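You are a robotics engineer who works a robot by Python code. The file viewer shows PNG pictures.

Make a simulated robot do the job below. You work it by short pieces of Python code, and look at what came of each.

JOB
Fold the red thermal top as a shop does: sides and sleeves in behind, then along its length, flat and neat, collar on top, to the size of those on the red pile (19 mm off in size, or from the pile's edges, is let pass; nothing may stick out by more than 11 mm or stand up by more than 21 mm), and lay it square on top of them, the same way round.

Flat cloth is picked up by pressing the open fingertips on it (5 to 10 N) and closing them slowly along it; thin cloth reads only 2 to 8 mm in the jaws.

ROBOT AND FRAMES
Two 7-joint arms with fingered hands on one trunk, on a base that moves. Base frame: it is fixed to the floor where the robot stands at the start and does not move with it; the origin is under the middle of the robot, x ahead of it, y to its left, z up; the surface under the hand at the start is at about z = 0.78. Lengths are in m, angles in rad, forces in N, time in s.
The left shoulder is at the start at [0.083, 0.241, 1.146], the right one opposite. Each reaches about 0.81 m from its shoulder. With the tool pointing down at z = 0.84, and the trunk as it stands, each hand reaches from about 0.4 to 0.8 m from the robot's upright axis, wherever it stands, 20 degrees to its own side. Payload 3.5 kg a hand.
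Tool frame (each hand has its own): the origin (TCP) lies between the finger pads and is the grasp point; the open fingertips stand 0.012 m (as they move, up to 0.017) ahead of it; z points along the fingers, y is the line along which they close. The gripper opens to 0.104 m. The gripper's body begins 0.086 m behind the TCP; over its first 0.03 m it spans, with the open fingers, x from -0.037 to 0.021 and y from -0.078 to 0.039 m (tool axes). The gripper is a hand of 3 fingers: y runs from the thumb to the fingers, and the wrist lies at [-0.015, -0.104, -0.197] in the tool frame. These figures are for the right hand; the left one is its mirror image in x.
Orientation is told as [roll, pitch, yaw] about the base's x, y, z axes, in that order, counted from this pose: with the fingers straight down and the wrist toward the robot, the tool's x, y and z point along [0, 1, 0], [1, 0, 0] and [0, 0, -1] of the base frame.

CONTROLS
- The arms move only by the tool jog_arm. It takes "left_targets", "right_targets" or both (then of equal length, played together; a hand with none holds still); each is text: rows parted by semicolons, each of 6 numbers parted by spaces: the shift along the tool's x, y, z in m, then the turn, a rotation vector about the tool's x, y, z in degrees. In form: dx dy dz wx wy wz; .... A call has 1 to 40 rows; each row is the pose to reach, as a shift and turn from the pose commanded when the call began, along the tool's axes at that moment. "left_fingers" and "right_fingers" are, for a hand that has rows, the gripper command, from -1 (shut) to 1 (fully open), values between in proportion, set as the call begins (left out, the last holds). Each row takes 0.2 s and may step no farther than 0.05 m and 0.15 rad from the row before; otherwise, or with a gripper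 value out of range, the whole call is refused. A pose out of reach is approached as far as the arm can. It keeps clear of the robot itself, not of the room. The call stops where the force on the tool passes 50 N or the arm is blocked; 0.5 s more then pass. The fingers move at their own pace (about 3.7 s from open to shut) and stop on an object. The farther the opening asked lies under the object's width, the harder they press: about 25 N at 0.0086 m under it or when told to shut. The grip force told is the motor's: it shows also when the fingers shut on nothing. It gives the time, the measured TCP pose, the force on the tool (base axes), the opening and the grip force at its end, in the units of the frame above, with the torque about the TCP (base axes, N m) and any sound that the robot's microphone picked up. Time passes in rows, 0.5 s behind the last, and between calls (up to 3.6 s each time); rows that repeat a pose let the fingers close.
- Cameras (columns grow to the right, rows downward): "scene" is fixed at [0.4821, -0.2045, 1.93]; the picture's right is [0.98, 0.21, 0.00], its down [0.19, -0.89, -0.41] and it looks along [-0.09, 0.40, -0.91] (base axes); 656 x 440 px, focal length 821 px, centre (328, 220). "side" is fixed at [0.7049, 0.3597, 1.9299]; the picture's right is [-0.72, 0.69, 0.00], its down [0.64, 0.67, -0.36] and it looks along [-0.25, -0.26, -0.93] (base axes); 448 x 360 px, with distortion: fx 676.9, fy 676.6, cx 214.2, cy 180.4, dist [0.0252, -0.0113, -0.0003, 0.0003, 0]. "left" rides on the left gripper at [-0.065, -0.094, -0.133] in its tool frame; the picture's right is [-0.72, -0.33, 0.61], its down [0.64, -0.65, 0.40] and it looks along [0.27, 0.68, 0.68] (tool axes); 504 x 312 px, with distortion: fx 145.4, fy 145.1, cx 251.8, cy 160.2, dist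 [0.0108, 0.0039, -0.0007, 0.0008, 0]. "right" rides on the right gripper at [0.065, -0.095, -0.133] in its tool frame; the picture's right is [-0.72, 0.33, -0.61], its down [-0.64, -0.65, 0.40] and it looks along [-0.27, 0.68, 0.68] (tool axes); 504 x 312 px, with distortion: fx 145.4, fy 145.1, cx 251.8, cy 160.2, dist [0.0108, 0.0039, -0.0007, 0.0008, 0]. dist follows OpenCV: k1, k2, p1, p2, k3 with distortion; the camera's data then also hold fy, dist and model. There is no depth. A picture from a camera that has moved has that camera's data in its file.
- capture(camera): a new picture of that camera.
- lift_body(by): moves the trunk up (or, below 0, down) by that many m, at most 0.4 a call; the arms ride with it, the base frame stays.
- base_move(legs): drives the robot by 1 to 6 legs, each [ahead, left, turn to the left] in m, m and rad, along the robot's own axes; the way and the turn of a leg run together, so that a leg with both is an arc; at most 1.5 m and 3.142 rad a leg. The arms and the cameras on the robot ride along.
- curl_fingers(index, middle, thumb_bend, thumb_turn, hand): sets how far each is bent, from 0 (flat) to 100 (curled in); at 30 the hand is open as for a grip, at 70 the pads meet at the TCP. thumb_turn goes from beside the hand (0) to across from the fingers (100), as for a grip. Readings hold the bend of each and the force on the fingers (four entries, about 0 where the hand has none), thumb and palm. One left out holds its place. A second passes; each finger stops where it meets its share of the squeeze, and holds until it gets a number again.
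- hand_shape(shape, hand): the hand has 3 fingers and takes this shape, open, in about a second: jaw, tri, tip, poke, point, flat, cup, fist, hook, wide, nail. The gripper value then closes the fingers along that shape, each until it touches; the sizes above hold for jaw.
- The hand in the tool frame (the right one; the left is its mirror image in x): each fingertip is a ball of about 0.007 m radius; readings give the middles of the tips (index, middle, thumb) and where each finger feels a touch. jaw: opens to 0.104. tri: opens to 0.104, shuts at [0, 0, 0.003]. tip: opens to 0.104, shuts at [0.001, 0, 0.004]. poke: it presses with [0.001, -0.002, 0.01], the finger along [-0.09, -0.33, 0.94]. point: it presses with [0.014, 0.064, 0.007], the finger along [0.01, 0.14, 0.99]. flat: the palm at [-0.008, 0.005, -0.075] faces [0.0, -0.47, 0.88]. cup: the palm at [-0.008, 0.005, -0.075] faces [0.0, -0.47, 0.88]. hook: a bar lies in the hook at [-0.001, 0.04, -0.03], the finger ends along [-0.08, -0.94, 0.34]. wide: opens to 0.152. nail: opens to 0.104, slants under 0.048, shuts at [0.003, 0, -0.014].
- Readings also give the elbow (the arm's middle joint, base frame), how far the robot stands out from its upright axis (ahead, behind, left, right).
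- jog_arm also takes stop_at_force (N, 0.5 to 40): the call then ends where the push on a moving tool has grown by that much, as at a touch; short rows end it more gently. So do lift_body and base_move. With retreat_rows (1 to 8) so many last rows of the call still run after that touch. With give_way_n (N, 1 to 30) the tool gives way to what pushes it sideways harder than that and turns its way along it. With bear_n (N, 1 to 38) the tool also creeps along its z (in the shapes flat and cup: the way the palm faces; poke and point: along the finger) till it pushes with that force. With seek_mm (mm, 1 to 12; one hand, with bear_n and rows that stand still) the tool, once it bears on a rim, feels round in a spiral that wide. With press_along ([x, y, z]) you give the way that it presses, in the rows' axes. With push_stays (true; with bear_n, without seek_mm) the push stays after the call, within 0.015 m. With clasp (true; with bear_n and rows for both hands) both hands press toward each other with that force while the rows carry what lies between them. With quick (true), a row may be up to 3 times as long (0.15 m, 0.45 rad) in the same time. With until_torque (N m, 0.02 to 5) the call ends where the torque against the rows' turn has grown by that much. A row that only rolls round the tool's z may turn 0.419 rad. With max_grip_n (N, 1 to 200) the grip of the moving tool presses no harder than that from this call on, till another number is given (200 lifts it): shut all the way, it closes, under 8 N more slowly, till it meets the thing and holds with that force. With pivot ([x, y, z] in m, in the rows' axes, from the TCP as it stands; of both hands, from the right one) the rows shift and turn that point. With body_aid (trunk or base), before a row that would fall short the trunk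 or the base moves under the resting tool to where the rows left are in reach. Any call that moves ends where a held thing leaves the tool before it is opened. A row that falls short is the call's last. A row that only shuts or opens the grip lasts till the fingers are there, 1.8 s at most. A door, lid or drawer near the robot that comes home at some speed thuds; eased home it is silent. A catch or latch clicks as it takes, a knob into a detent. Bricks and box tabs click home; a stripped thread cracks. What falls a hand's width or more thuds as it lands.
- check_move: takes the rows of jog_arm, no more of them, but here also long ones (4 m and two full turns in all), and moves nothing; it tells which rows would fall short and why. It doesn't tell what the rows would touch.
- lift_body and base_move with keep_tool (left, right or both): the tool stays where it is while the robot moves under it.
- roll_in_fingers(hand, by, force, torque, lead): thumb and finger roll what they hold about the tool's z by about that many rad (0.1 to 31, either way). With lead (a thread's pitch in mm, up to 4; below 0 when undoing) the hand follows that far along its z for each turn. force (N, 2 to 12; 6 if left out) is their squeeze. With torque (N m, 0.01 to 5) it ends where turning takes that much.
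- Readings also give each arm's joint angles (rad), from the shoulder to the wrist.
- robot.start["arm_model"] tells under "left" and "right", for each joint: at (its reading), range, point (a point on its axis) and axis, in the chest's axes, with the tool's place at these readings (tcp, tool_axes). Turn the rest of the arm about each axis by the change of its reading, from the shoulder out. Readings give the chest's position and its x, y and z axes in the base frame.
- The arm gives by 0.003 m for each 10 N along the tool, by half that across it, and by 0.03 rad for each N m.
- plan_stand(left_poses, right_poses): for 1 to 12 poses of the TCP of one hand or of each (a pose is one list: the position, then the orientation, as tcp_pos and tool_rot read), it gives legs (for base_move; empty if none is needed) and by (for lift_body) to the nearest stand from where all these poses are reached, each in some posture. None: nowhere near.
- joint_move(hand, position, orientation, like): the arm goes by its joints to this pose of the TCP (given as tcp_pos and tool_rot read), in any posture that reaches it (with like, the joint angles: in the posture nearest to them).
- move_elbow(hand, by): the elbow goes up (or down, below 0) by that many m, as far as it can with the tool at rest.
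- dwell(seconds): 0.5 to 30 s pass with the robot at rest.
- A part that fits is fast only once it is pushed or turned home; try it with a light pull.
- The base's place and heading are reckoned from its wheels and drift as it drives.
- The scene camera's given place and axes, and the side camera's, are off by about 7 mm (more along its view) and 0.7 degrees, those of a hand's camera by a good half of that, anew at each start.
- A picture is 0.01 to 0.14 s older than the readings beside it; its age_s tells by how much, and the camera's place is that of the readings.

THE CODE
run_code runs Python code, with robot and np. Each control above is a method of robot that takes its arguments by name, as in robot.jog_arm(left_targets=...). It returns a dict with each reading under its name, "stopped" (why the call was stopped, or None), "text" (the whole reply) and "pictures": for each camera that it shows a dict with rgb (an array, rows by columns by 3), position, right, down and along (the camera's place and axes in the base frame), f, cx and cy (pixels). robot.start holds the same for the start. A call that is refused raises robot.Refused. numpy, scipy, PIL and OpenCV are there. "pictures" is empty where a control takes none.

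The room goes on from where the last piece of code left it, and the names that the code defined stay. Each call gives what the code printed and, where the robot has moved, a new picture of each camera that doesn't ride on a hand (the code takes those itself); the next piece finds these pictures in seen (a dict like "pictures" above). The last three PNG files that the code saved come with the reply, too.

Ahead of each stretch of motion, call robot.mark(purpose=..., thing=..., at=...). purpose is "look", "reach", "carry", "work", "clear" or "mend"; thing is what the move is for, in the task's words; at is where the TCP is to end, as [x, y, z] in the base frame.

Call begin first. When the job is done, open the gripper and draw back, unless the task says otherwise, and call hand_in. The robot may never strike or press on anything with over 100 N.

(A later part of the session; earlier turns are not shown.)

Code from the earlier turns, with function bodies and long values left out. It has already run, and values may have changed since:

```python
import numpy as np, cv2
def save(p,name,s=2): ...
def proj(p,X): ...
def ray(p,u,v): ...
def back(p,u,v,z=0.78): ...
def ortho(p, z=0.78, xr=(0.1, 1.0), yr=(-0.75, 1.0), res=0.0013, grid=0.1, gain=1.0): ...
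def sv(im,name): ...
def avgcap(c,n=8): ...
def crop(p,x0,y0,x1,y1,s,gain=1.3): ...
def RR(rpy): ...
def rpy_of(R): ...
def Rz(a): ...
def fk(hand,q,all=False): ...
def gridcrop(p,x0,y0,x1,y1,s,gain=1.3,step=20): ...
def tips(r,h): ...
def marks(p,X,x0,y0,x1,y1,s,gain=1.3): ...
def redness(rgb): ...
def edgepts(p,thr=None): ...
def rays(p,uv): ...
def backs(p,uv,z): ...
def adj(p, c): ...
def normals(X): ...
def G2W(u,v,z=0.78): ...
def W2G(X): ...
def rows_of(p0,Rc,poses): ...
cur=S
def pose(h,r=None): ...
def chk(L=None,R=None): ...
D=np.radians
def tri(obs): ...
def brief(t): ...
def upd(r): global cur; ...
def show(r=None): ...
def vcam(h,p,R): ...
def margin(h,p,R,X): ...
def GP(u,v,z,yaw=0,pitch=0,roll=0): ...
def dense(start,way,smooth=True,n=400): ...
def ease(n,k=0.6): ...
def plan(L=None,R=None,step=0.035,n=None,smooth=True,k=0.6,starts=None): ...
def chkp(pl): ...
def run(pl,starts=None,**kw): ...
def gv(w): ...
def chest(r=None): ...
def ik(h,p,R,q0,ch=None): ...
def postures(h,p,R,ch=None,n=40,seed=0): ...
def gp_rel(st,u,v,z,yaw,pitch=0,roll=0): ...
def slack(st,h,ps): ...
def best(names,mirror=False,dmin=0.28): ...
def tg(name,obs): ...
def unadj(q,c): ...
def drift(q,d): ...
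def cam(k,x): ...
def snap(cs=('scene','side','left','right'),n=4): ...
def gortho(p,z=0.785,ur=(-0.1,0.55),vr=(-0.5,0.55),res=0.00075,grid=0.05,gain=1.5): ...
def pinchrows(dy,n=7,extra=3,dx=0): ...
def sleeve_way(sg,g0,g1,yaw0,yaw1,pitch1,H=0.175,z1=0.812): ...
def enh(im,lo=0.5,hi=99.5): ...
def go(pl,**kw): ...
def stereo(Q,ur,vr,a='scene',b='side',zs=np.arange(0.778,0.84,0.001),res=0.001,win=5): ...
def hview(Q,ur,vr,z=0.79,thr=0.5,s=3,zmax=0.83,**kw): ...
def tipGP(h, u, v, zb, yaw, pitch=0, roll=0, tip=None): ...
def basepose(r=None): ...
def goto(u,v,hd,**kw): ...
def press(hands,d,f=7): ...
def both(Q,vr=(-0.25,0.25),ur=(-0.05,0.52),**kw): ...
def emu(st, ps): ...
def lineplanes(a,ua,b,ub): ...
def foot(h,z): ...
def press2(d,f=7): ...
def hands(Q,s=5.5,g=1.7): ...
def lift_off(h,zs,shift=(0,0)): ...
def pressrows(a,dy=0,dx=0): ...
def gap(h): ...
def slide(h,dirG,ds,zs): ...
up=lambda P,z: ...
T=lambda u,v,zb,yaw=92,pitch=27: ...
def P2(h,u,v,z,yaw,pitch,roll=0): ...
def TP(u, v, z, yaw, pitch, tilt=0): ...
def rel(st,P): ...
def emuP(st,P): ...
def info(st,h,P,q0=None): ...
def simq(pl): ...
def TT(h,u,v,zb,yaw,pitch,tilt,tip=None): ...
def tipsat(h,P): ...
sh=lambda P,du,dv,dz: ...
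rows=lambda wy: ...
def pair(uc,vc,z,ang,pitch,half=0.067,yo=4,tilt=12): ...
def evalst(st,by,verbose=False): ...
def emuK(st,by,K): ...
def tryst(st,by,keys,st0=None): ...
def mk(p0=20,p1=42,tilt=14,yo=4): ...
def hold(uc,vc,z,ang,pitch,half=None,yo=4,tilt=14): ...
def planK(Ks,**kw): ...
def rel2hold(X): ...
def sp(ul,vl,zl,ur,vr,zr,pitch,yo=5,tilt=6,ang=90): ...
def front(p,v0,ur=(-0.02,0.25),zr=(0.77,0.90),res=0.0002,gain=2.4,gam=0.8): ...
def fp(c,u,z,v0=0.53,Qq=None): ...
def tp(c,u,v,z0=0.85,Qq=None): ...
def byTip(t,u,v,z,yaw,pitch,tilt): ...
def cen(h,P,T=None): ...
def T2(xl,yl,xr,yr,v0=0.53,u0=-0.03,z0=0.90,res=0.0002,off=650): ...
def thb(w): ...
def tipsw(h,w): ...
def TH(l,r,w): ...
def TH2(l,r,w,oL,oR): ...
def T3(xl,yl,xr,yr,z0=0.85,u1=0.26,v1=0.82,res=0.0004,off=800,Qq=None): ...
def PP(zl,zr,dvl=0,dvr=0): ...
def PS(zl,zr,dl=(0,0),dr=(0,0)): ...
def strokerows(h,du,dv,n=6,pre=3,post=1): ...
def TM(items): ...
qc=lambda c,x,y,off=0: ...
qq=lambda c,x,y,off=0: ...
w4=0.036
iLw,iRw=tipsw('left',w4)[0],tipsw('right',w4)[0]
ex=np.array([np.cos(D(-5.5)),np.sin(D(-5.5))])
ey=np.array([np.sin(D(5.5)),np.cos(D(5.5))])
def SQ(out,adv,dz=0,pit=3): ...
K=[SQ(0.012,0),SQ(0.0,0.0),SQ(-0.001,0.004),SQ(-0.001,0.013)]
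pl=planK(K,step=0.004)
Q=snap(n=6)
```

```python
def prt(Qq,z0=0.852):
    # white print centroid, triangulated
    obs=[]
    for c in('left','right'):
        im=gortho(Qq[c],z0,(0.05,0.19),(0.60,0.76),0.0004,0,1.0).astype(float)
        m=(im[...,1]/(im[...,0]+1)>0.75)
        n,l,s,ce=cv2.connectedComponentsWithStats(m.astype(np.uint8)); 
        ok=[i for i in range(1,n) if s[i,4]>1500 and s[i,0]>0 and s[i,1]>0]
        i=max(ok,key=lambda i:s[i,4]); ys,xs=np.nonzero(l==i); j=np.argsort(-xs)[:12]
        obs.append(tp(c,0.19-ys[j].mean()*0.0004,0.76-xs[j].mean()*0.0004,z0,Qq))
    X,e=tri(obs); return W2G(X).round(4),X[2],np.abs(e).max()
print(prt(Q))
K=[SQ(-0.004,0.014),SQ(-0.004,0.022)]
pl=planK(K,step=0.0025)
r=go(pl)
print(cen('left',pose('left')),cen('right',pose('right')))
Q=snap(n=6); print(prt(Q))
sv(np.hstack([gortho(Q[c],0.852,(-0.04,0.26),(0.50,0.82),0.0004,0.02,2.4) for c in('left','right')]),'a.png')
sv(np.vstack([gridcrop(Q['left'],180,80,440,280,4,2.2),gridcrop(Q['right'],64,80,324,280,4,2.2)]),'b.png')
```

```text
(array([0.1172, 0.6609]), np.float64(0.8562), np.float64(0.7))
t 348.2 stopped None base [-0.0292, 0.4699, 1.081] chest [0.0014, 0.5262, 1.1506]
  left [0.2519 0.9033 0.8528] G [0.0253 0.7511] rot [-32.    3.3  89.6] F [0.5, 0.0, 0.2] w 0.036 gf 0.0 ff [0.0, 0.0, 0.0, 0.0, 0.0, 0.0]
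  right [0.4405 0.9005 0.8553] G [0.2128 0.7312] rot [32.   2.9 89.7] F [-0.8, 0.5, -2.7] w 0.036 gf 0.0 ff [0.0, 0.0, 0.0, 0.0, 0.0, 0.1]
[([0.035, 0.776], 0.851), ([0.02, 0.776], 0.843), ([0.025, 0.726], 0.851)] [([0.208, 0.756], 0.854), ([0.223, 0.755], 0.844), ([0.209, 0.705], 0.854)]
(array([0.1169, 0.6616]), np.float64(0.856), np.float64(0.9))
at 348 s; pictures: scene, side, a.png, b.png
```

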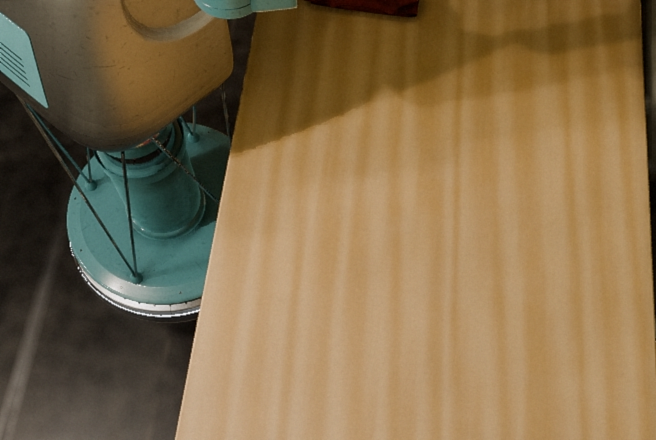

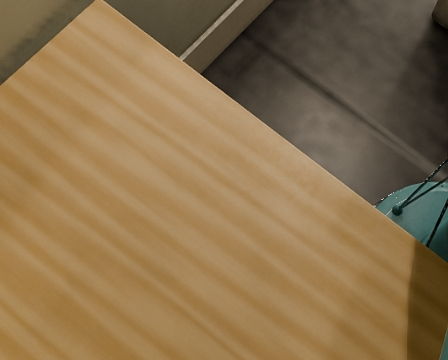

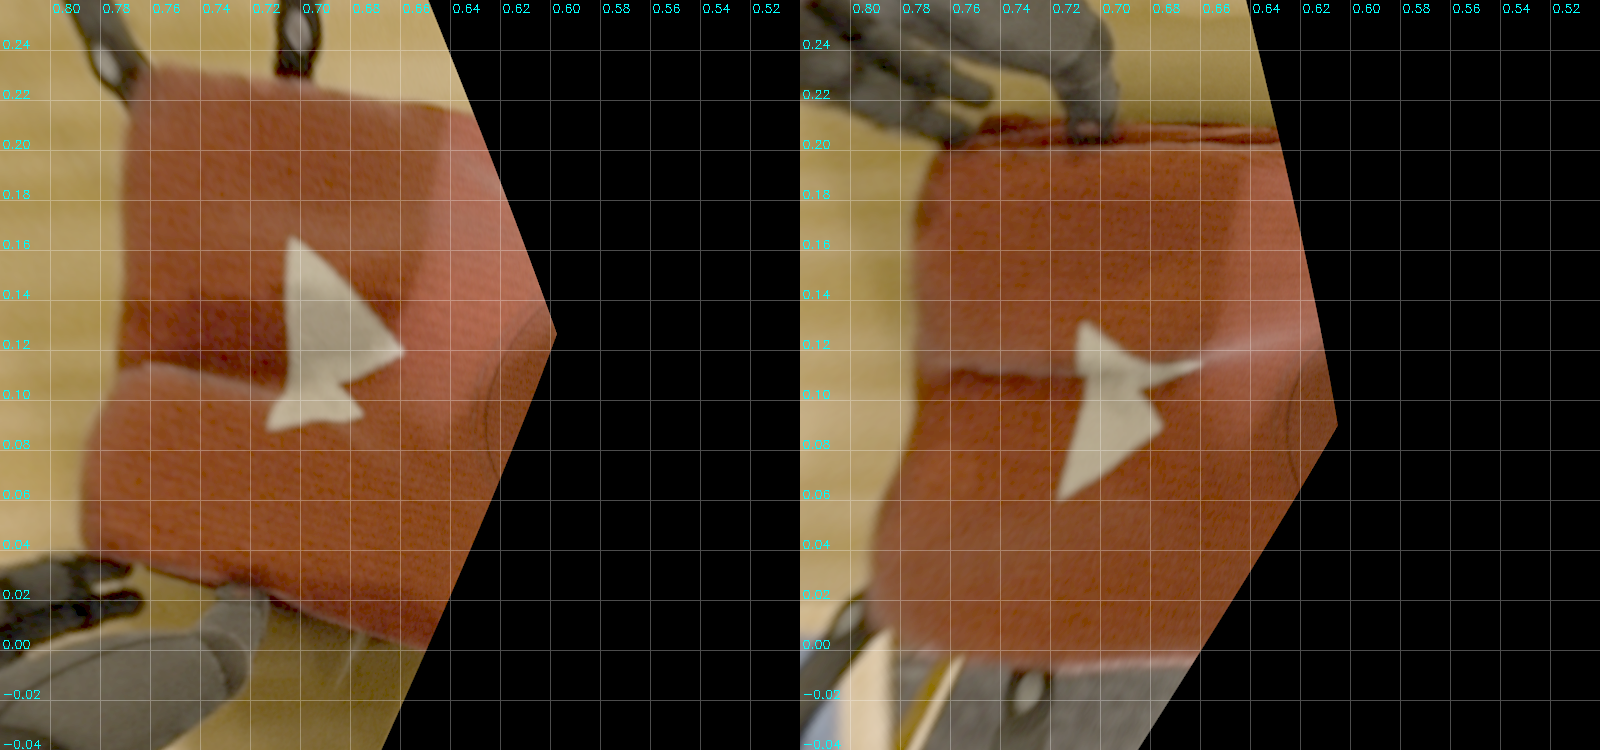

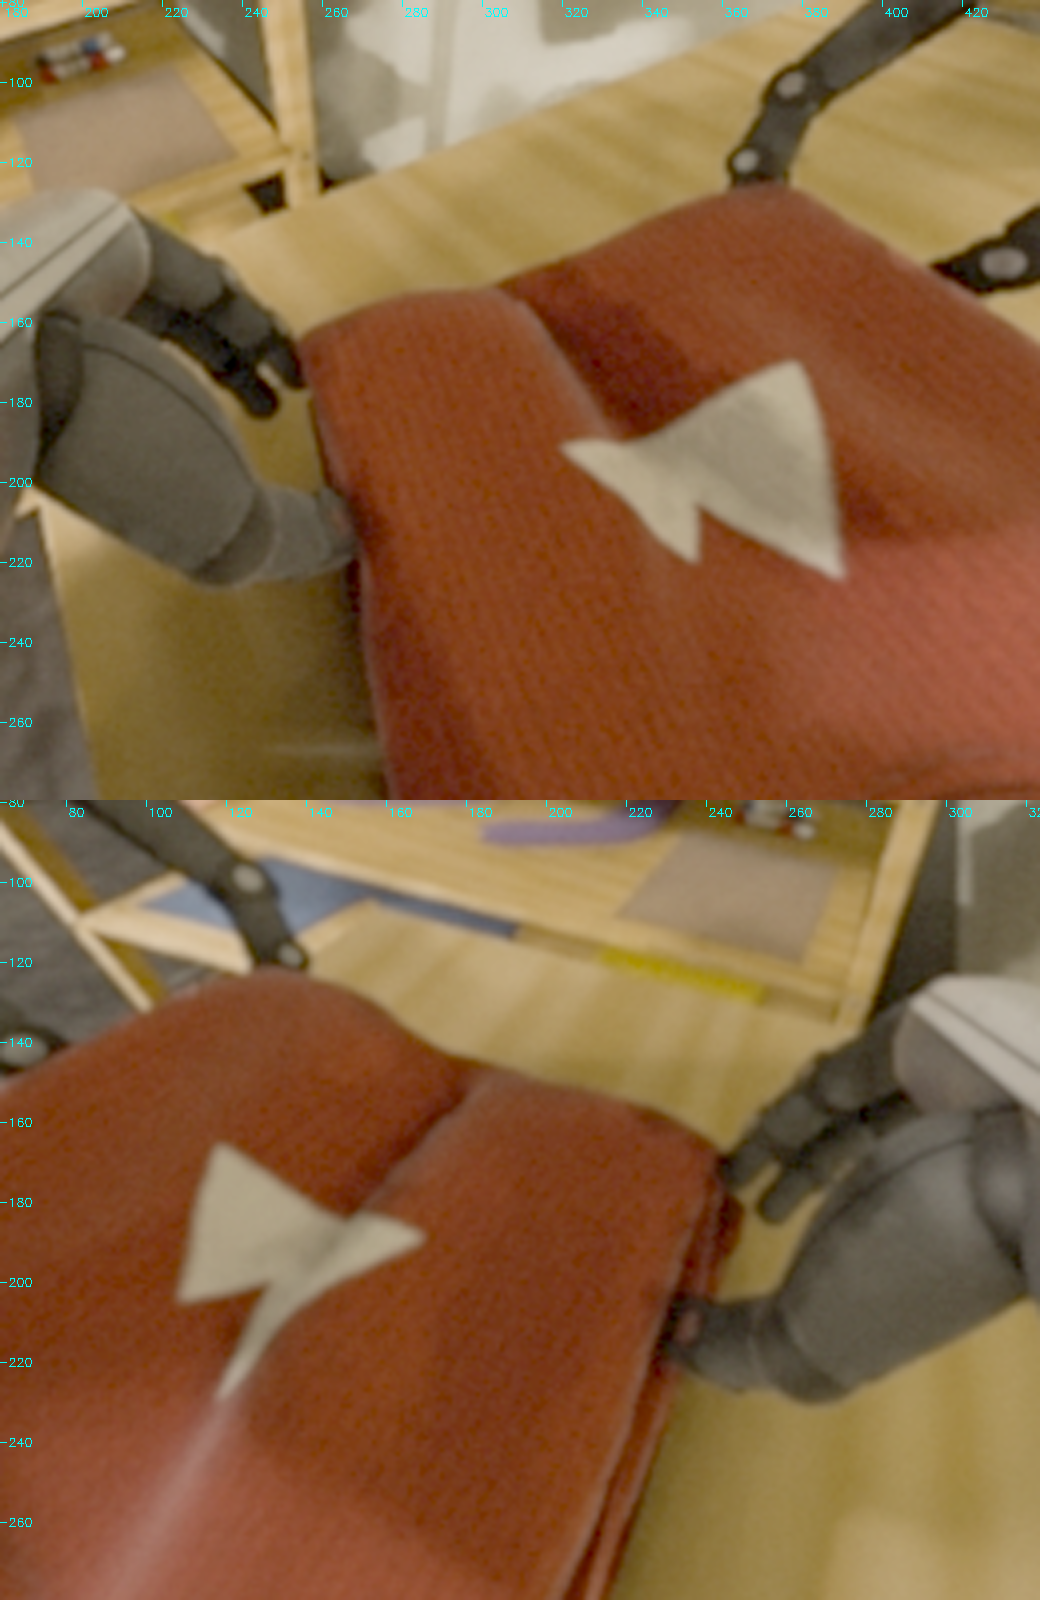

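```python
w5=0.036
K=[SQ(0.016,0.022),SQ(0.024,0.026,0.03,8),hold(0.124,0.778,0.915,84.5,28,half=0.066,tilt=12)]
pl=planK(K,step=0.014)
print(chkp(pl))
robot.mark(purpose='reach',thing='fold end of the red thermal top',at=list(map(float,K[-1]['right'][0])))
for i in range(0,len(pl['left']),2): print(cen('left',pl['left'][i])[::2],cen('right',pl['right'][i])[::2])
```

```text
every row is in reach
[([0.026, 0.777], 0.851), ([0.016, 0.727], 0.851)] [([0.217, 0.755], 0.853), ([0.218, 0.703], 0.853)]
[([0.011, 0.779], 0.855), ([0.001, 0.729], 0.856)] [([0.232, 0.754], 0.856), ([0.232, 0.702], 0.858)]
[([0.007, 0.783], 0.883), ([-0.003, 0.734], 0.888)] [([0.237, 0.758], 0.884), ([0.238, 0.706], 0.889)]
[([0.011, 0.788], 0.892), ([-0.001, 0.739], 0.901)] [([0.234, 0.763], 0.893), ([0.237, 0.713], 0.903)]
[([0.021, 0.793], 0.898), ([0.008, 0.746], 0.912)] [([0.226, 0.771], 0.899), ([0.229, 0.721], 0.913)]
[([0.037, 0.798], 0.901), ([0.024, 0.752], 0.919)] [([0.212, 0.779], 0.902), ([0.216, 0.731], 0.92)]
[([0.054, 0.802], 0.901), ([0.041, 0.757], 0.922)] [([0.196, 0.787], 0.902), ([0.201, 0.74], 0.923)]
[([0.068, 0.804], 0.9), ([0.055, 0.761], 0.924)] [([0.184, 0.792], 0.901), ([0.189, 0.747], 0.925)]
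at 348 s; pictures: scene, side
```

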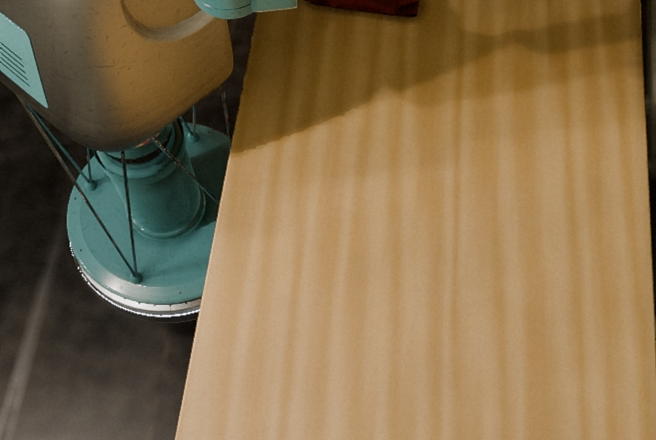

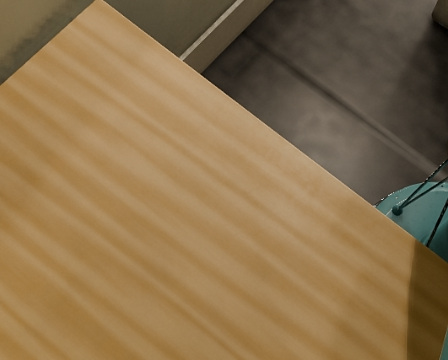

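```python
r=go(pl)
Q=snap(n=8); 
for c in('left','right'): print(c,W2G(Q[c]['position']).round(3),Q[c]['position'][2].round(3))
print(prt(Q))
sv(np.hstack([gortho(Q[c],0.83,(-0.04,0.26),(0.50,0.82),0.0004,0.02,2.4) for c in('left','right')]),'a.png')
```

```text
t 351.7 stopped None base [-0.0292, 0.4699, 1.081] chest [0.0014, 0.5262, 1.1506]
  left [0.2807 0.94   0.9154] G [0.0573 0.785 ] rot [-12.2  27.9  86. ] F [0.2, -0.1, -0.4] w 0.0363 gf 0.1 ff [0.0, 0.0, 0.0, 0.1, 0.0, 0.1]
  right [0.4141 0.9386 0.9145] G [0.19   0.7715] rot [11.7 28.3 93.3] F [0.3, 1.3, -2.5] w 0.036 gf 0.0 ff [0.0, 0.0, 0.0, 0.1, 0.1, 0.0]
left [0.09  0.763] 1.09
right [0.155 0.759] 1.084
(array([0.118 , 0.6618]), np.float64(0.8569), np.float64(0.5))
at 352 s; pictures: scene, side, a.png
```

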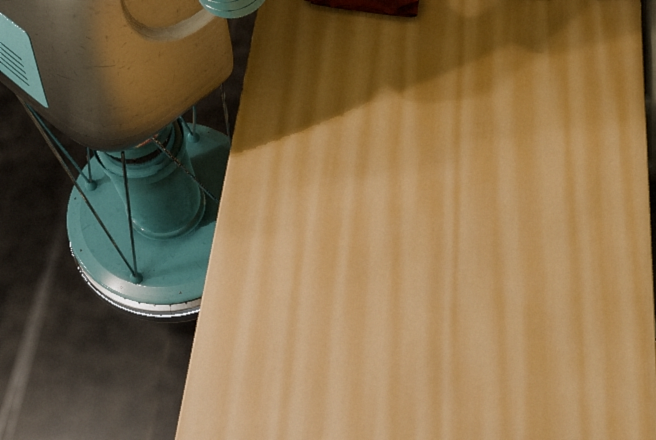

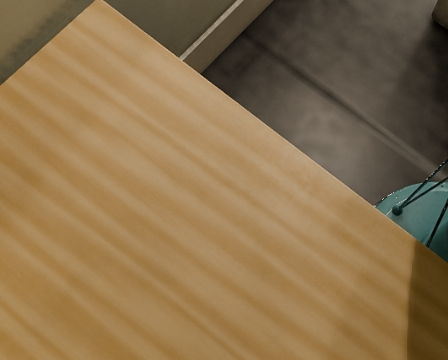

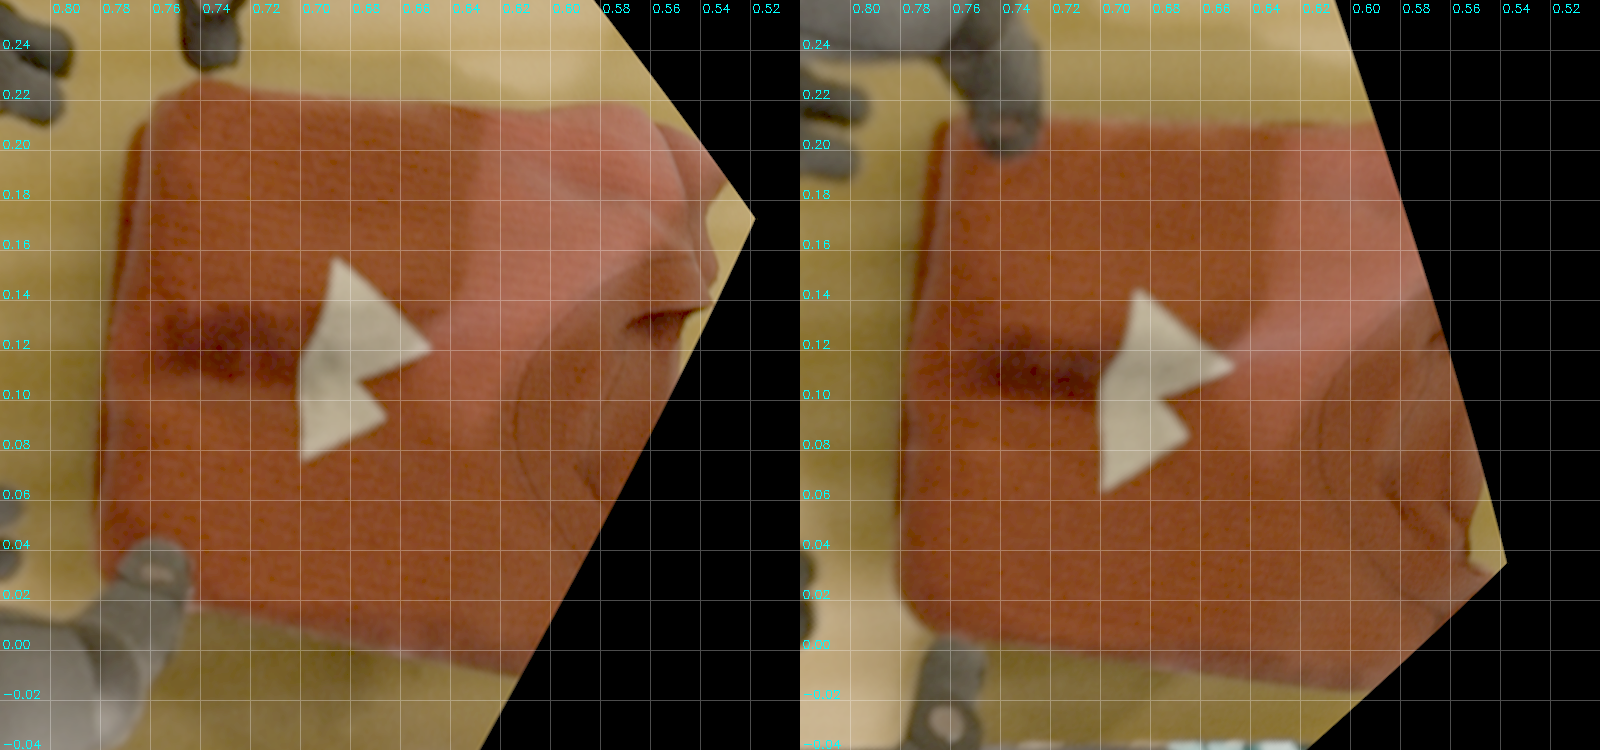

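```python
for k,v in {'print tip':(432,349,1235,366),'wingR':(335,257,1137,289),'wingL':(302,462,1102,493)}.items(): print(k,T3(*v,z0=0.83))
oL4=(80,28,-10); oR4=(87,28,10)
def FP(dv,dz,w=w5): return TH2((0.053,0.746+dv,0.866+dz),(0.182,0.729+dv,0.866+dz),w,oL4,oR4)
K=[FP(0.006,0.022),FP(0.002,0.004),FP(0,0)]
pl=planK(K,step=0.009)
for h,c in (('left',[-0.065,-0.094,-0.133]),('right',[0.065,-0.095,-0.133])):
    P=K[-1][h]; x=P[0]+P[1]@np.array(c); print(h,'cam',W2G(x).round(3),x[2].round(3),cen(h,P,tipsw(h,w5)))
print(len(pl['left']),chkp(pl)); simq(pl)
```

```text
print tip (array([0.1176, 0.6574]), np.float64(0.8544), np.float64(0.5))
wingR (array([0.1462, 0.6982]), np.float64(0.873), np.float64(0.4))
wingL (array([0.0775, 0.709 ]), np.float64(0.8706), np.float64(0.2))
left cam [0.094 0.747] 1.026 [([0.067, 0.789], 0.842), ([0.05, 0.791], 0.839), ([0.053, 0.746], 0.866)]
right cam [0.142 0.738] 1.026 [([0.178, 0.774], 0.842), ([0.195, 0.772], 0.839), ([0.182, 0.729], 0.866)]
7 every row is in reach
left maxerr 0.0 end [ 1.4   0.01 -1.26  1.16  0.98 -1.54  1.57] q6 range -1.61 -1.54
right maxerr 0.0 end [ 1.93  0.25 -2.42  0.89 -0.67  0.98  3.  ] q6 range 0.98 1.18
at 352 s; pictures: scene, side
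```

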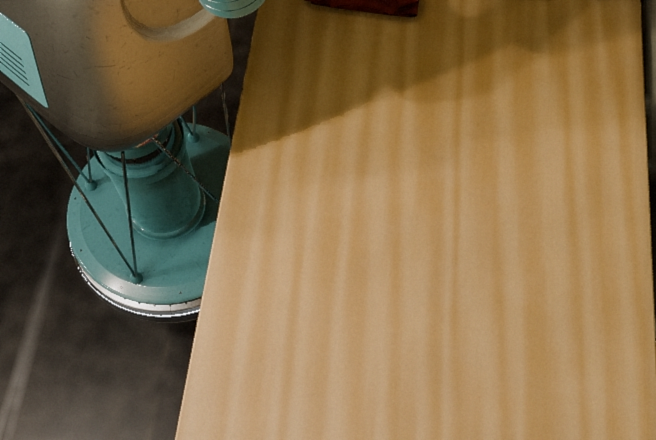

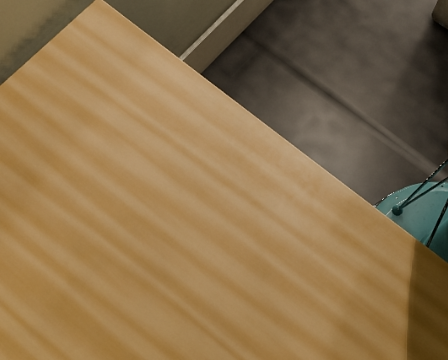

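```python
oL4=(78,26,-13); oR4=(87,26,13)
K=[FP(0.006,0.022),FP(0.002,0.004),FP(0,0)]
pl=planK(K,step=0.009)
for h,c in (('left',[-0.065,-0.094,-0.133]),('right',[0.065,-0.095,-0.133])):
    P=K[-1][h]; x=P[0]+P[1]@np.array(c); print(h,'cam',W2G(x).round(3),x[2].round(3),cen(h,P,tipsw(h,w5)))
r=go(pl)
print(cen('left',pose('left')),cen('right',pose('right')))
Q=snap(n=6)
sv(np.hstack([gortho(Q[c],0.845,(-0.04,0.26),(0.54,0.86),0.0004,0.02,2.6) for c in('left','right')]),'a.png')
```

```text
left cam [0.086 0.742] 1.028 [([0.069, 0.79], 0.844), ([0.052, 0.791], 0.84), ([0.053, 0.746], 0.866)]
right cam [0.149 0.733] 1.028 [([0.178, 0.775], 0.844), ([0.195, 0.773], 0.84), ([0.182, 0.729], 0.866)]
t 353.5 stopped None base [-0.0292, 0.4699, 1.081] chest [0.0013, 0.5261, 1.1514]
  left [0.2825 0.9253 0.8567] G [0.0577 0.7702] rot [-13.   26.4  83.4] F [0.4, -0.3, 0.3] w 0.0363 gf 0.0 ff [0.0, 0.0, 0.1, 0.0, 0.1, 0.0]
  right [0.4099 0.92   0.8571] G [0.1841 0.7534] rot [13.2 26.  92.5] F [-0.5, 2.5, -0.6] w 0.036 gf 0.1 ff [0.0, 0.6, 0.0, 0.0, 0.0, 0.0]
[([0.069, 0.79], 0.843), ([0.052, 0.791], 0.841), ([0.054, 0.747], 0.865)] [([0.179, 0.775], 0.844), ([0.196, 0.772], 0.84), ([0.183, 0.728], 0.866)]
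at 354 s; pictures: scene, side, a.png
```

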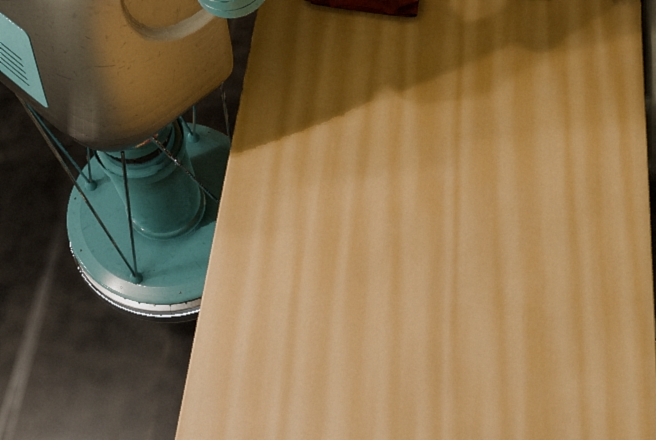

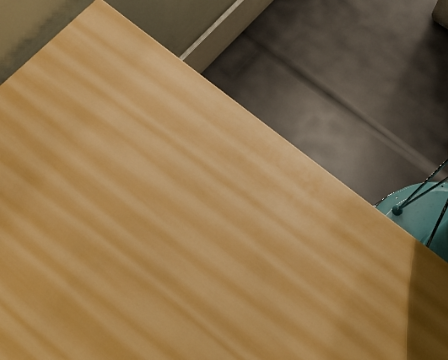

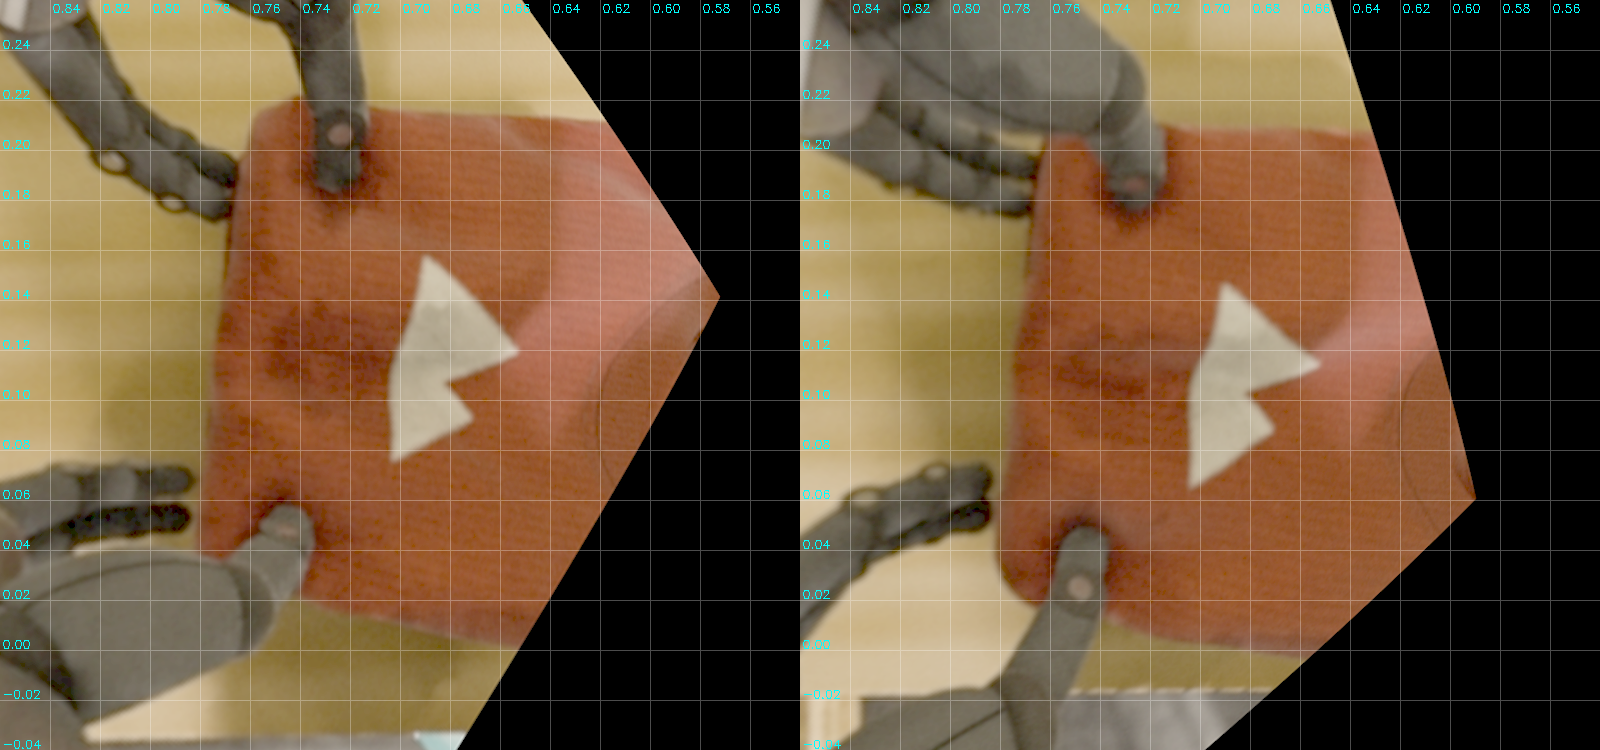

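```python
robot.mark(purpose='reach',thing='fold end of the red thermal top',at=list(map(float,pose('right')[0])))
r=upd(robot.jog_arm(left_targets=pinchrows(-0.009,n=5,extra=4),right_targets=pinchrows(-0.009,n=5,extra=4),left_fingers=-1,right_fingers=-1)); show()
print(gap('left'),gap('right')); print(cen('left',pose('left')),cen('right',pose('right')))
Q=snap(n=6); print(prt(Q))
sv(np.hstack([gortho(Q[c],0.845,(-0.04,0.26),(0.54,0.86),0.0004,0.02,2.6) for c in('left','right')]),'a.png')
```

```text
t 355.9 stopped None base [-0.0291, 0.4698, 1.081] chest [0.0012, 0.526, 1.1509]
  left [0.2815 0.9169 0.8609] G [0.056 0.762] rot [-12.9  26.1  83.2] F [0.1, -0.8, 1.5] w 0.0031 gf 25.1 ff [0.0, 0.0, 0.1, 0.1, 0.1, 0.0]
  right [0.4103 0.9122 0.8615] G [0.1838 0.7456] rot [13.1 26.  92.5] F [-0.3, 2.6, -1.1] w 0.0 gf 25.4 ff [0.0, 0.0, 0.1, 0.0, 0.1, 0.0]
left_mean force [0.13, -0.38, 1.23]
right_mean force [-0.81, 2.78, -1.08]
[0.0209 0.0262] [0.0212 0.0247]
[([0.064, 0.766], 0.854), ([0.048, 0.773], 0.852), ([0.054, 0.75], 0.863)] [([0.177, 0.749], 0.856), ([0.193, 0.747], 0.852), ([0.181, 0.73], 0.865)]
(array([0.1172, 0.6621]), np.float64(0.8589), np.float64(0.3))
at 356 s; pictures: scene, side, a.png
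```

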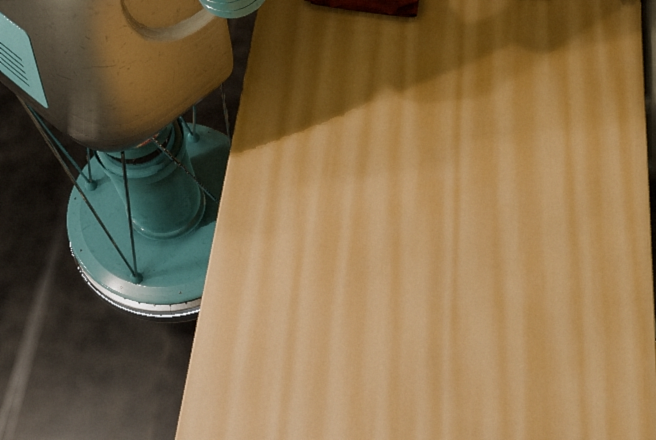

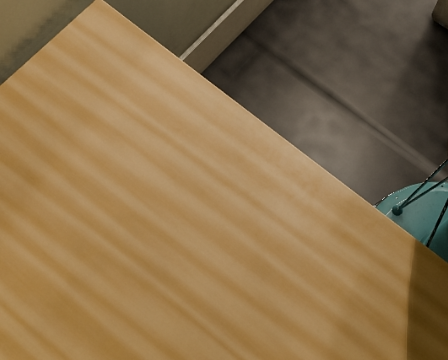

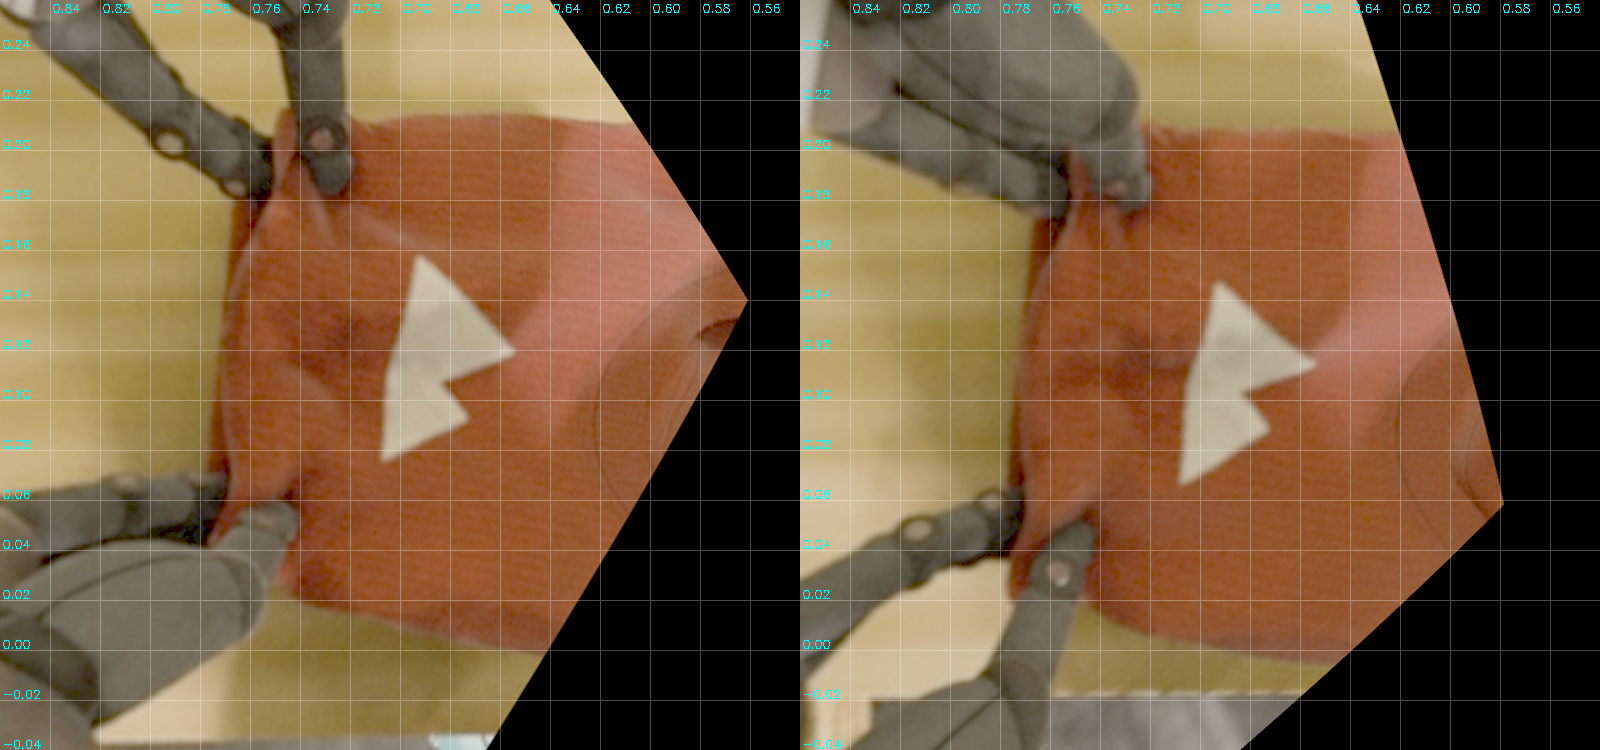

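```python
PL,PR=pose('left'),pose('right')
K=[{'left':sh(PL,0,0.002,0.003),'right':sh(PR,0,0.002,0.003)},{'left':sh(PL,0.0,0.011,0.004),'right':sh(PR,0.002,0.0105,0.004)}]
pl=planK(K,step=0.003)
robot.mark(purpose='work',thing='red thermal top',at=list(map(float,K[-1]['right'][0])))
r=go(pl)
print(gap('left'),gap('right')); print(cen('left',pose('left')),cen('right',pose('right')))
Q=snap(n=6); print(prt(Q))
sv(np.hstack([gortho(Q[c],0.845,(-0.04,0.26),(0.54,0.86),0.0004,0.02,2.6) for c in('left','right')]),'a.png')
```

```text
t 357.4 stopped None base [-0.0292, 0.4698, 1.081] chest [0.0013, 0.5261, 1.1509]
  left [0.2809 0.9278 0.8644] G [0.0564 0.7729] rot [-12.9  26.1  83.3] F [0.3, -1.4, -0.4] w 0.0019 gf 24.8 ff [0.1, 0.1, 0.0, 0.0, 0.0, 0.1]
  right [0.4108 0.9221 0.865 ] G [0.1852 0.7554] rot [13.2 26.1 92.5] F [-0.1, 0.6, -1.6] w 0.0 gf 24.7 ff [0.1, 0.1, 0.0, 0.1, 0.0, 0.0]
[0.0211 0.0262] [0.0218 0.0239]
[([0.065, 0.777], 0.858), ([0.048, 0.784], 0.855), ([0.054, 0.761], 0.866)] [([0.178, 0.759], 0.86), ([0.19, 0.758], 0.857), ([0.181, 0.739], 0.869)]
(array([0.1164, 0.6713]), np.float64(0.8623), np.float64(0.4))
at 360 s; pictures: scene, side, a.png
```

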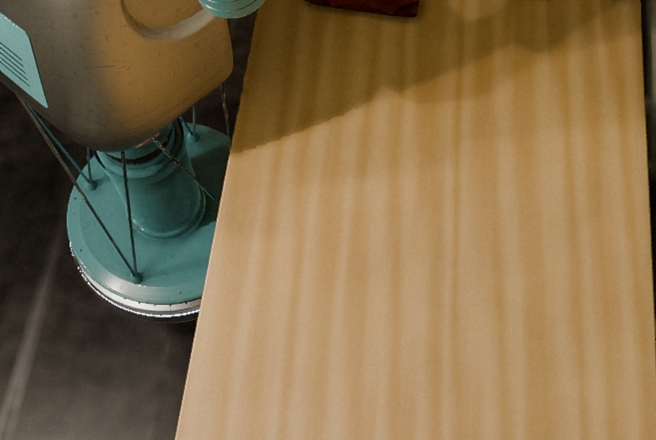

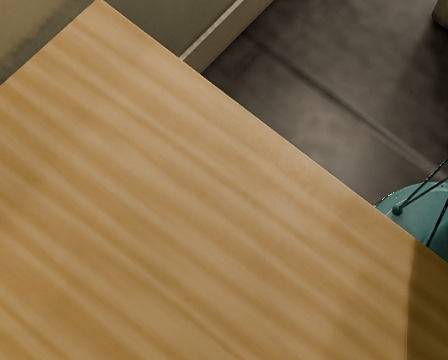

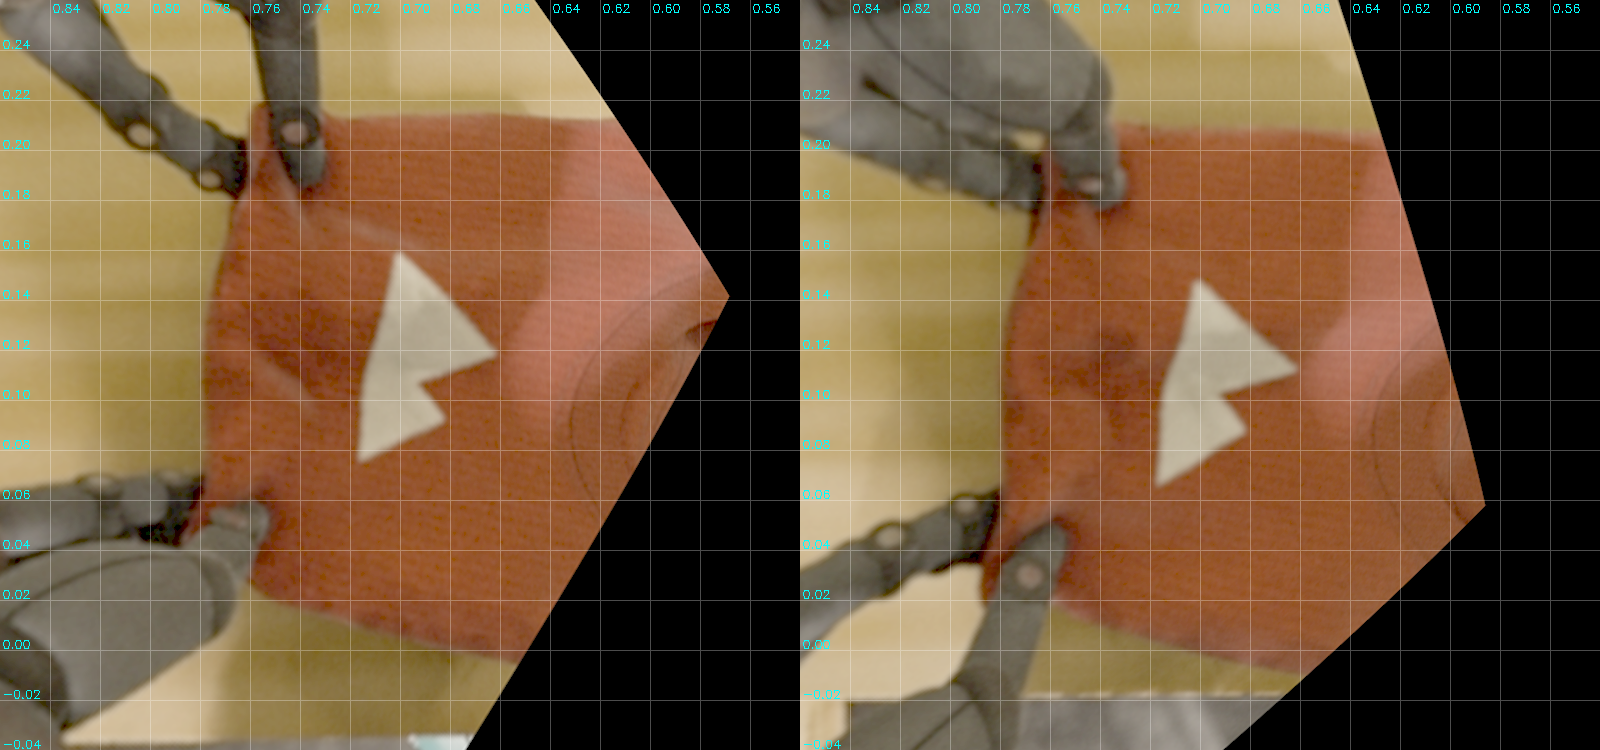

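```python
PL,PR=pose('left'),pose('right')
robot.mark(purpose='clear',thing='red thermal top',at=list(map(float,PR[0])))
dn={'left':sh(PL,0,0,-0.004),'right':sh(PR,0,0,-0.004)}
r=go(planK([dn],n=2))
r=upd(robot.jog_arm(left_targets=pinchrows(0.013,n=6,extra=1),right_targets=pinchrows(0.013,n=6,extra=1),left_fingers=gv(0.04),right_fingers=gv(0.04))); show()
print(cen('left',pose('left')),cen('right',pose('right')))
PL,PR=pose('left'),pose('right')
Kview=hold(0.122,0.755,0.915,84.5,28,half=0.066,tilt=13)
K=[{'left':sh(PL,0,0.002,0.018),'right':sh(PR,0,0.002,0.018)},{'left':sh(PL,0,-0.005,0.04),'right':sh(PR,0,-0.005,0.04)},Kview]
r=go(planK(K[:1],n=3))
r=go(planK(K[1:],n=9),left_fingers=1,right_fingers=1)
Q=snap(n=8); print(prt(Q))
for c in('left','right'): print(c,W2G(Q[c]['position']).round(3),Q[c]['position'][2].round(3))
sv(np.hstack([gortho(Q[c],0.84,(-0.04,0.26),(0.50,0.82),0.0004,0.02,2.4) for c in('left','right')]),'a.png')
```

```text
t 360.7 stopped None base [-0.0292, 0.4699, 1.081] chest [0.0012, 0.526, 1.1509]
  left [0.2809 0.9277 0.861 ] G [0.0564 0.7728] rot [-12.9  26.1  83.2] F [0.2, -0.8, 2.1] w 0.0019 gf 25.3 ff [0.0, 0.1, 0.0, 0.0, 0.0, 0.0]
  right [0.4107 0.9227 0.8613] G [0.1852 0.756 ] rot [13.1 26.  92.5] F [-0.2, 1.9, 0.1] w 0.0 gf 25.3 ff [0.0, 0.0, 0.0, 0.0, 0.0, 0.0]
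t 362.4 stopped None base [-0.0292, 0.4698, 1.081] chest [0.0013, 0.526, 1.1509]
  left [0.2824 0.9389 0.8552] G [0.0589 0.7838] rot [-12.9  26.1  83.2] F [0.6, -0.9, 0.1] w 0.0403 gf 0.1 ff [0.0, 0.1, 0.0, 0.1, 0.0, 0.0]
  right [0.4104 0.9345 0.8556] G [0.1859 0.7678] rot [13.2 26.  92.6] F [-0.8, 1.3, -1.7] w 0.0406 gf 0.1 ff [0.1, 0.0, 0.1, 0.0, 0.0, 0.0]
[([0.07, 0.804], 0.841), ([0.055, 0.807], 0.837), ([0.054, 0.756], 0.865)] [([0.181, 0.791], 0.841), ([0.196, 0.789], 0.838), ([0.183, 0.741], 0.865)]
t 363.3 stopped None base [-0.0292, 0.4699, 1.081] chest [0.0013, 0.5262, 1.1509]
  left [0.2818 0.9416 0.8727] G [0.0585 0.7865] rot [-12.9  26.   83.2] F [0.2, -0.5, -0.3] w 0.0397 gf 0.1 ff [0.1, 0.1, 0.0, 0.0, 0.1, 0.0]
  right [0.4098 0.9367 0.8733] G [0.1855 0.77  ] rot [13.1 26.  92.6] F [-0.1, 1.6, -1.9] w 0.04 gf 0.1 ff [0.0, 0.0, 0.0, 0.0, 0.0, 0.0]
t 365.6 stopped None base [-0.0292, 0.4698, 1.081] chest [0.0015, 0.5264, 1.1502]
  left [0.2822 0.9163 0.9151] G [0.0566 0.7613] rot [-13.3  28.2  85.6] F [0.1, -0.4, -0.5] w 0.0958 gf 0.0 ff [0.1, 0.0, 0.0, 0.0, 0.0, 0.1]
  right [0.4144 0.9152 0.9148] G [0.1882 0.7482] rot [13.2 27.9 93.8] F [-0.5, 2.2, -2.2] w 0.0983 gf 0.0 ff [0.1, 0.1, 0.1, 0.0, 0.0, 0.1]
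(array([0.1176, 0.6762]), np.float64(0.8605), np.float64(0.3))
left [0.087 0.741] 1.09
right [0.157 0.735] 1.085
at 369 s; pictures: scene, side, a.png
```

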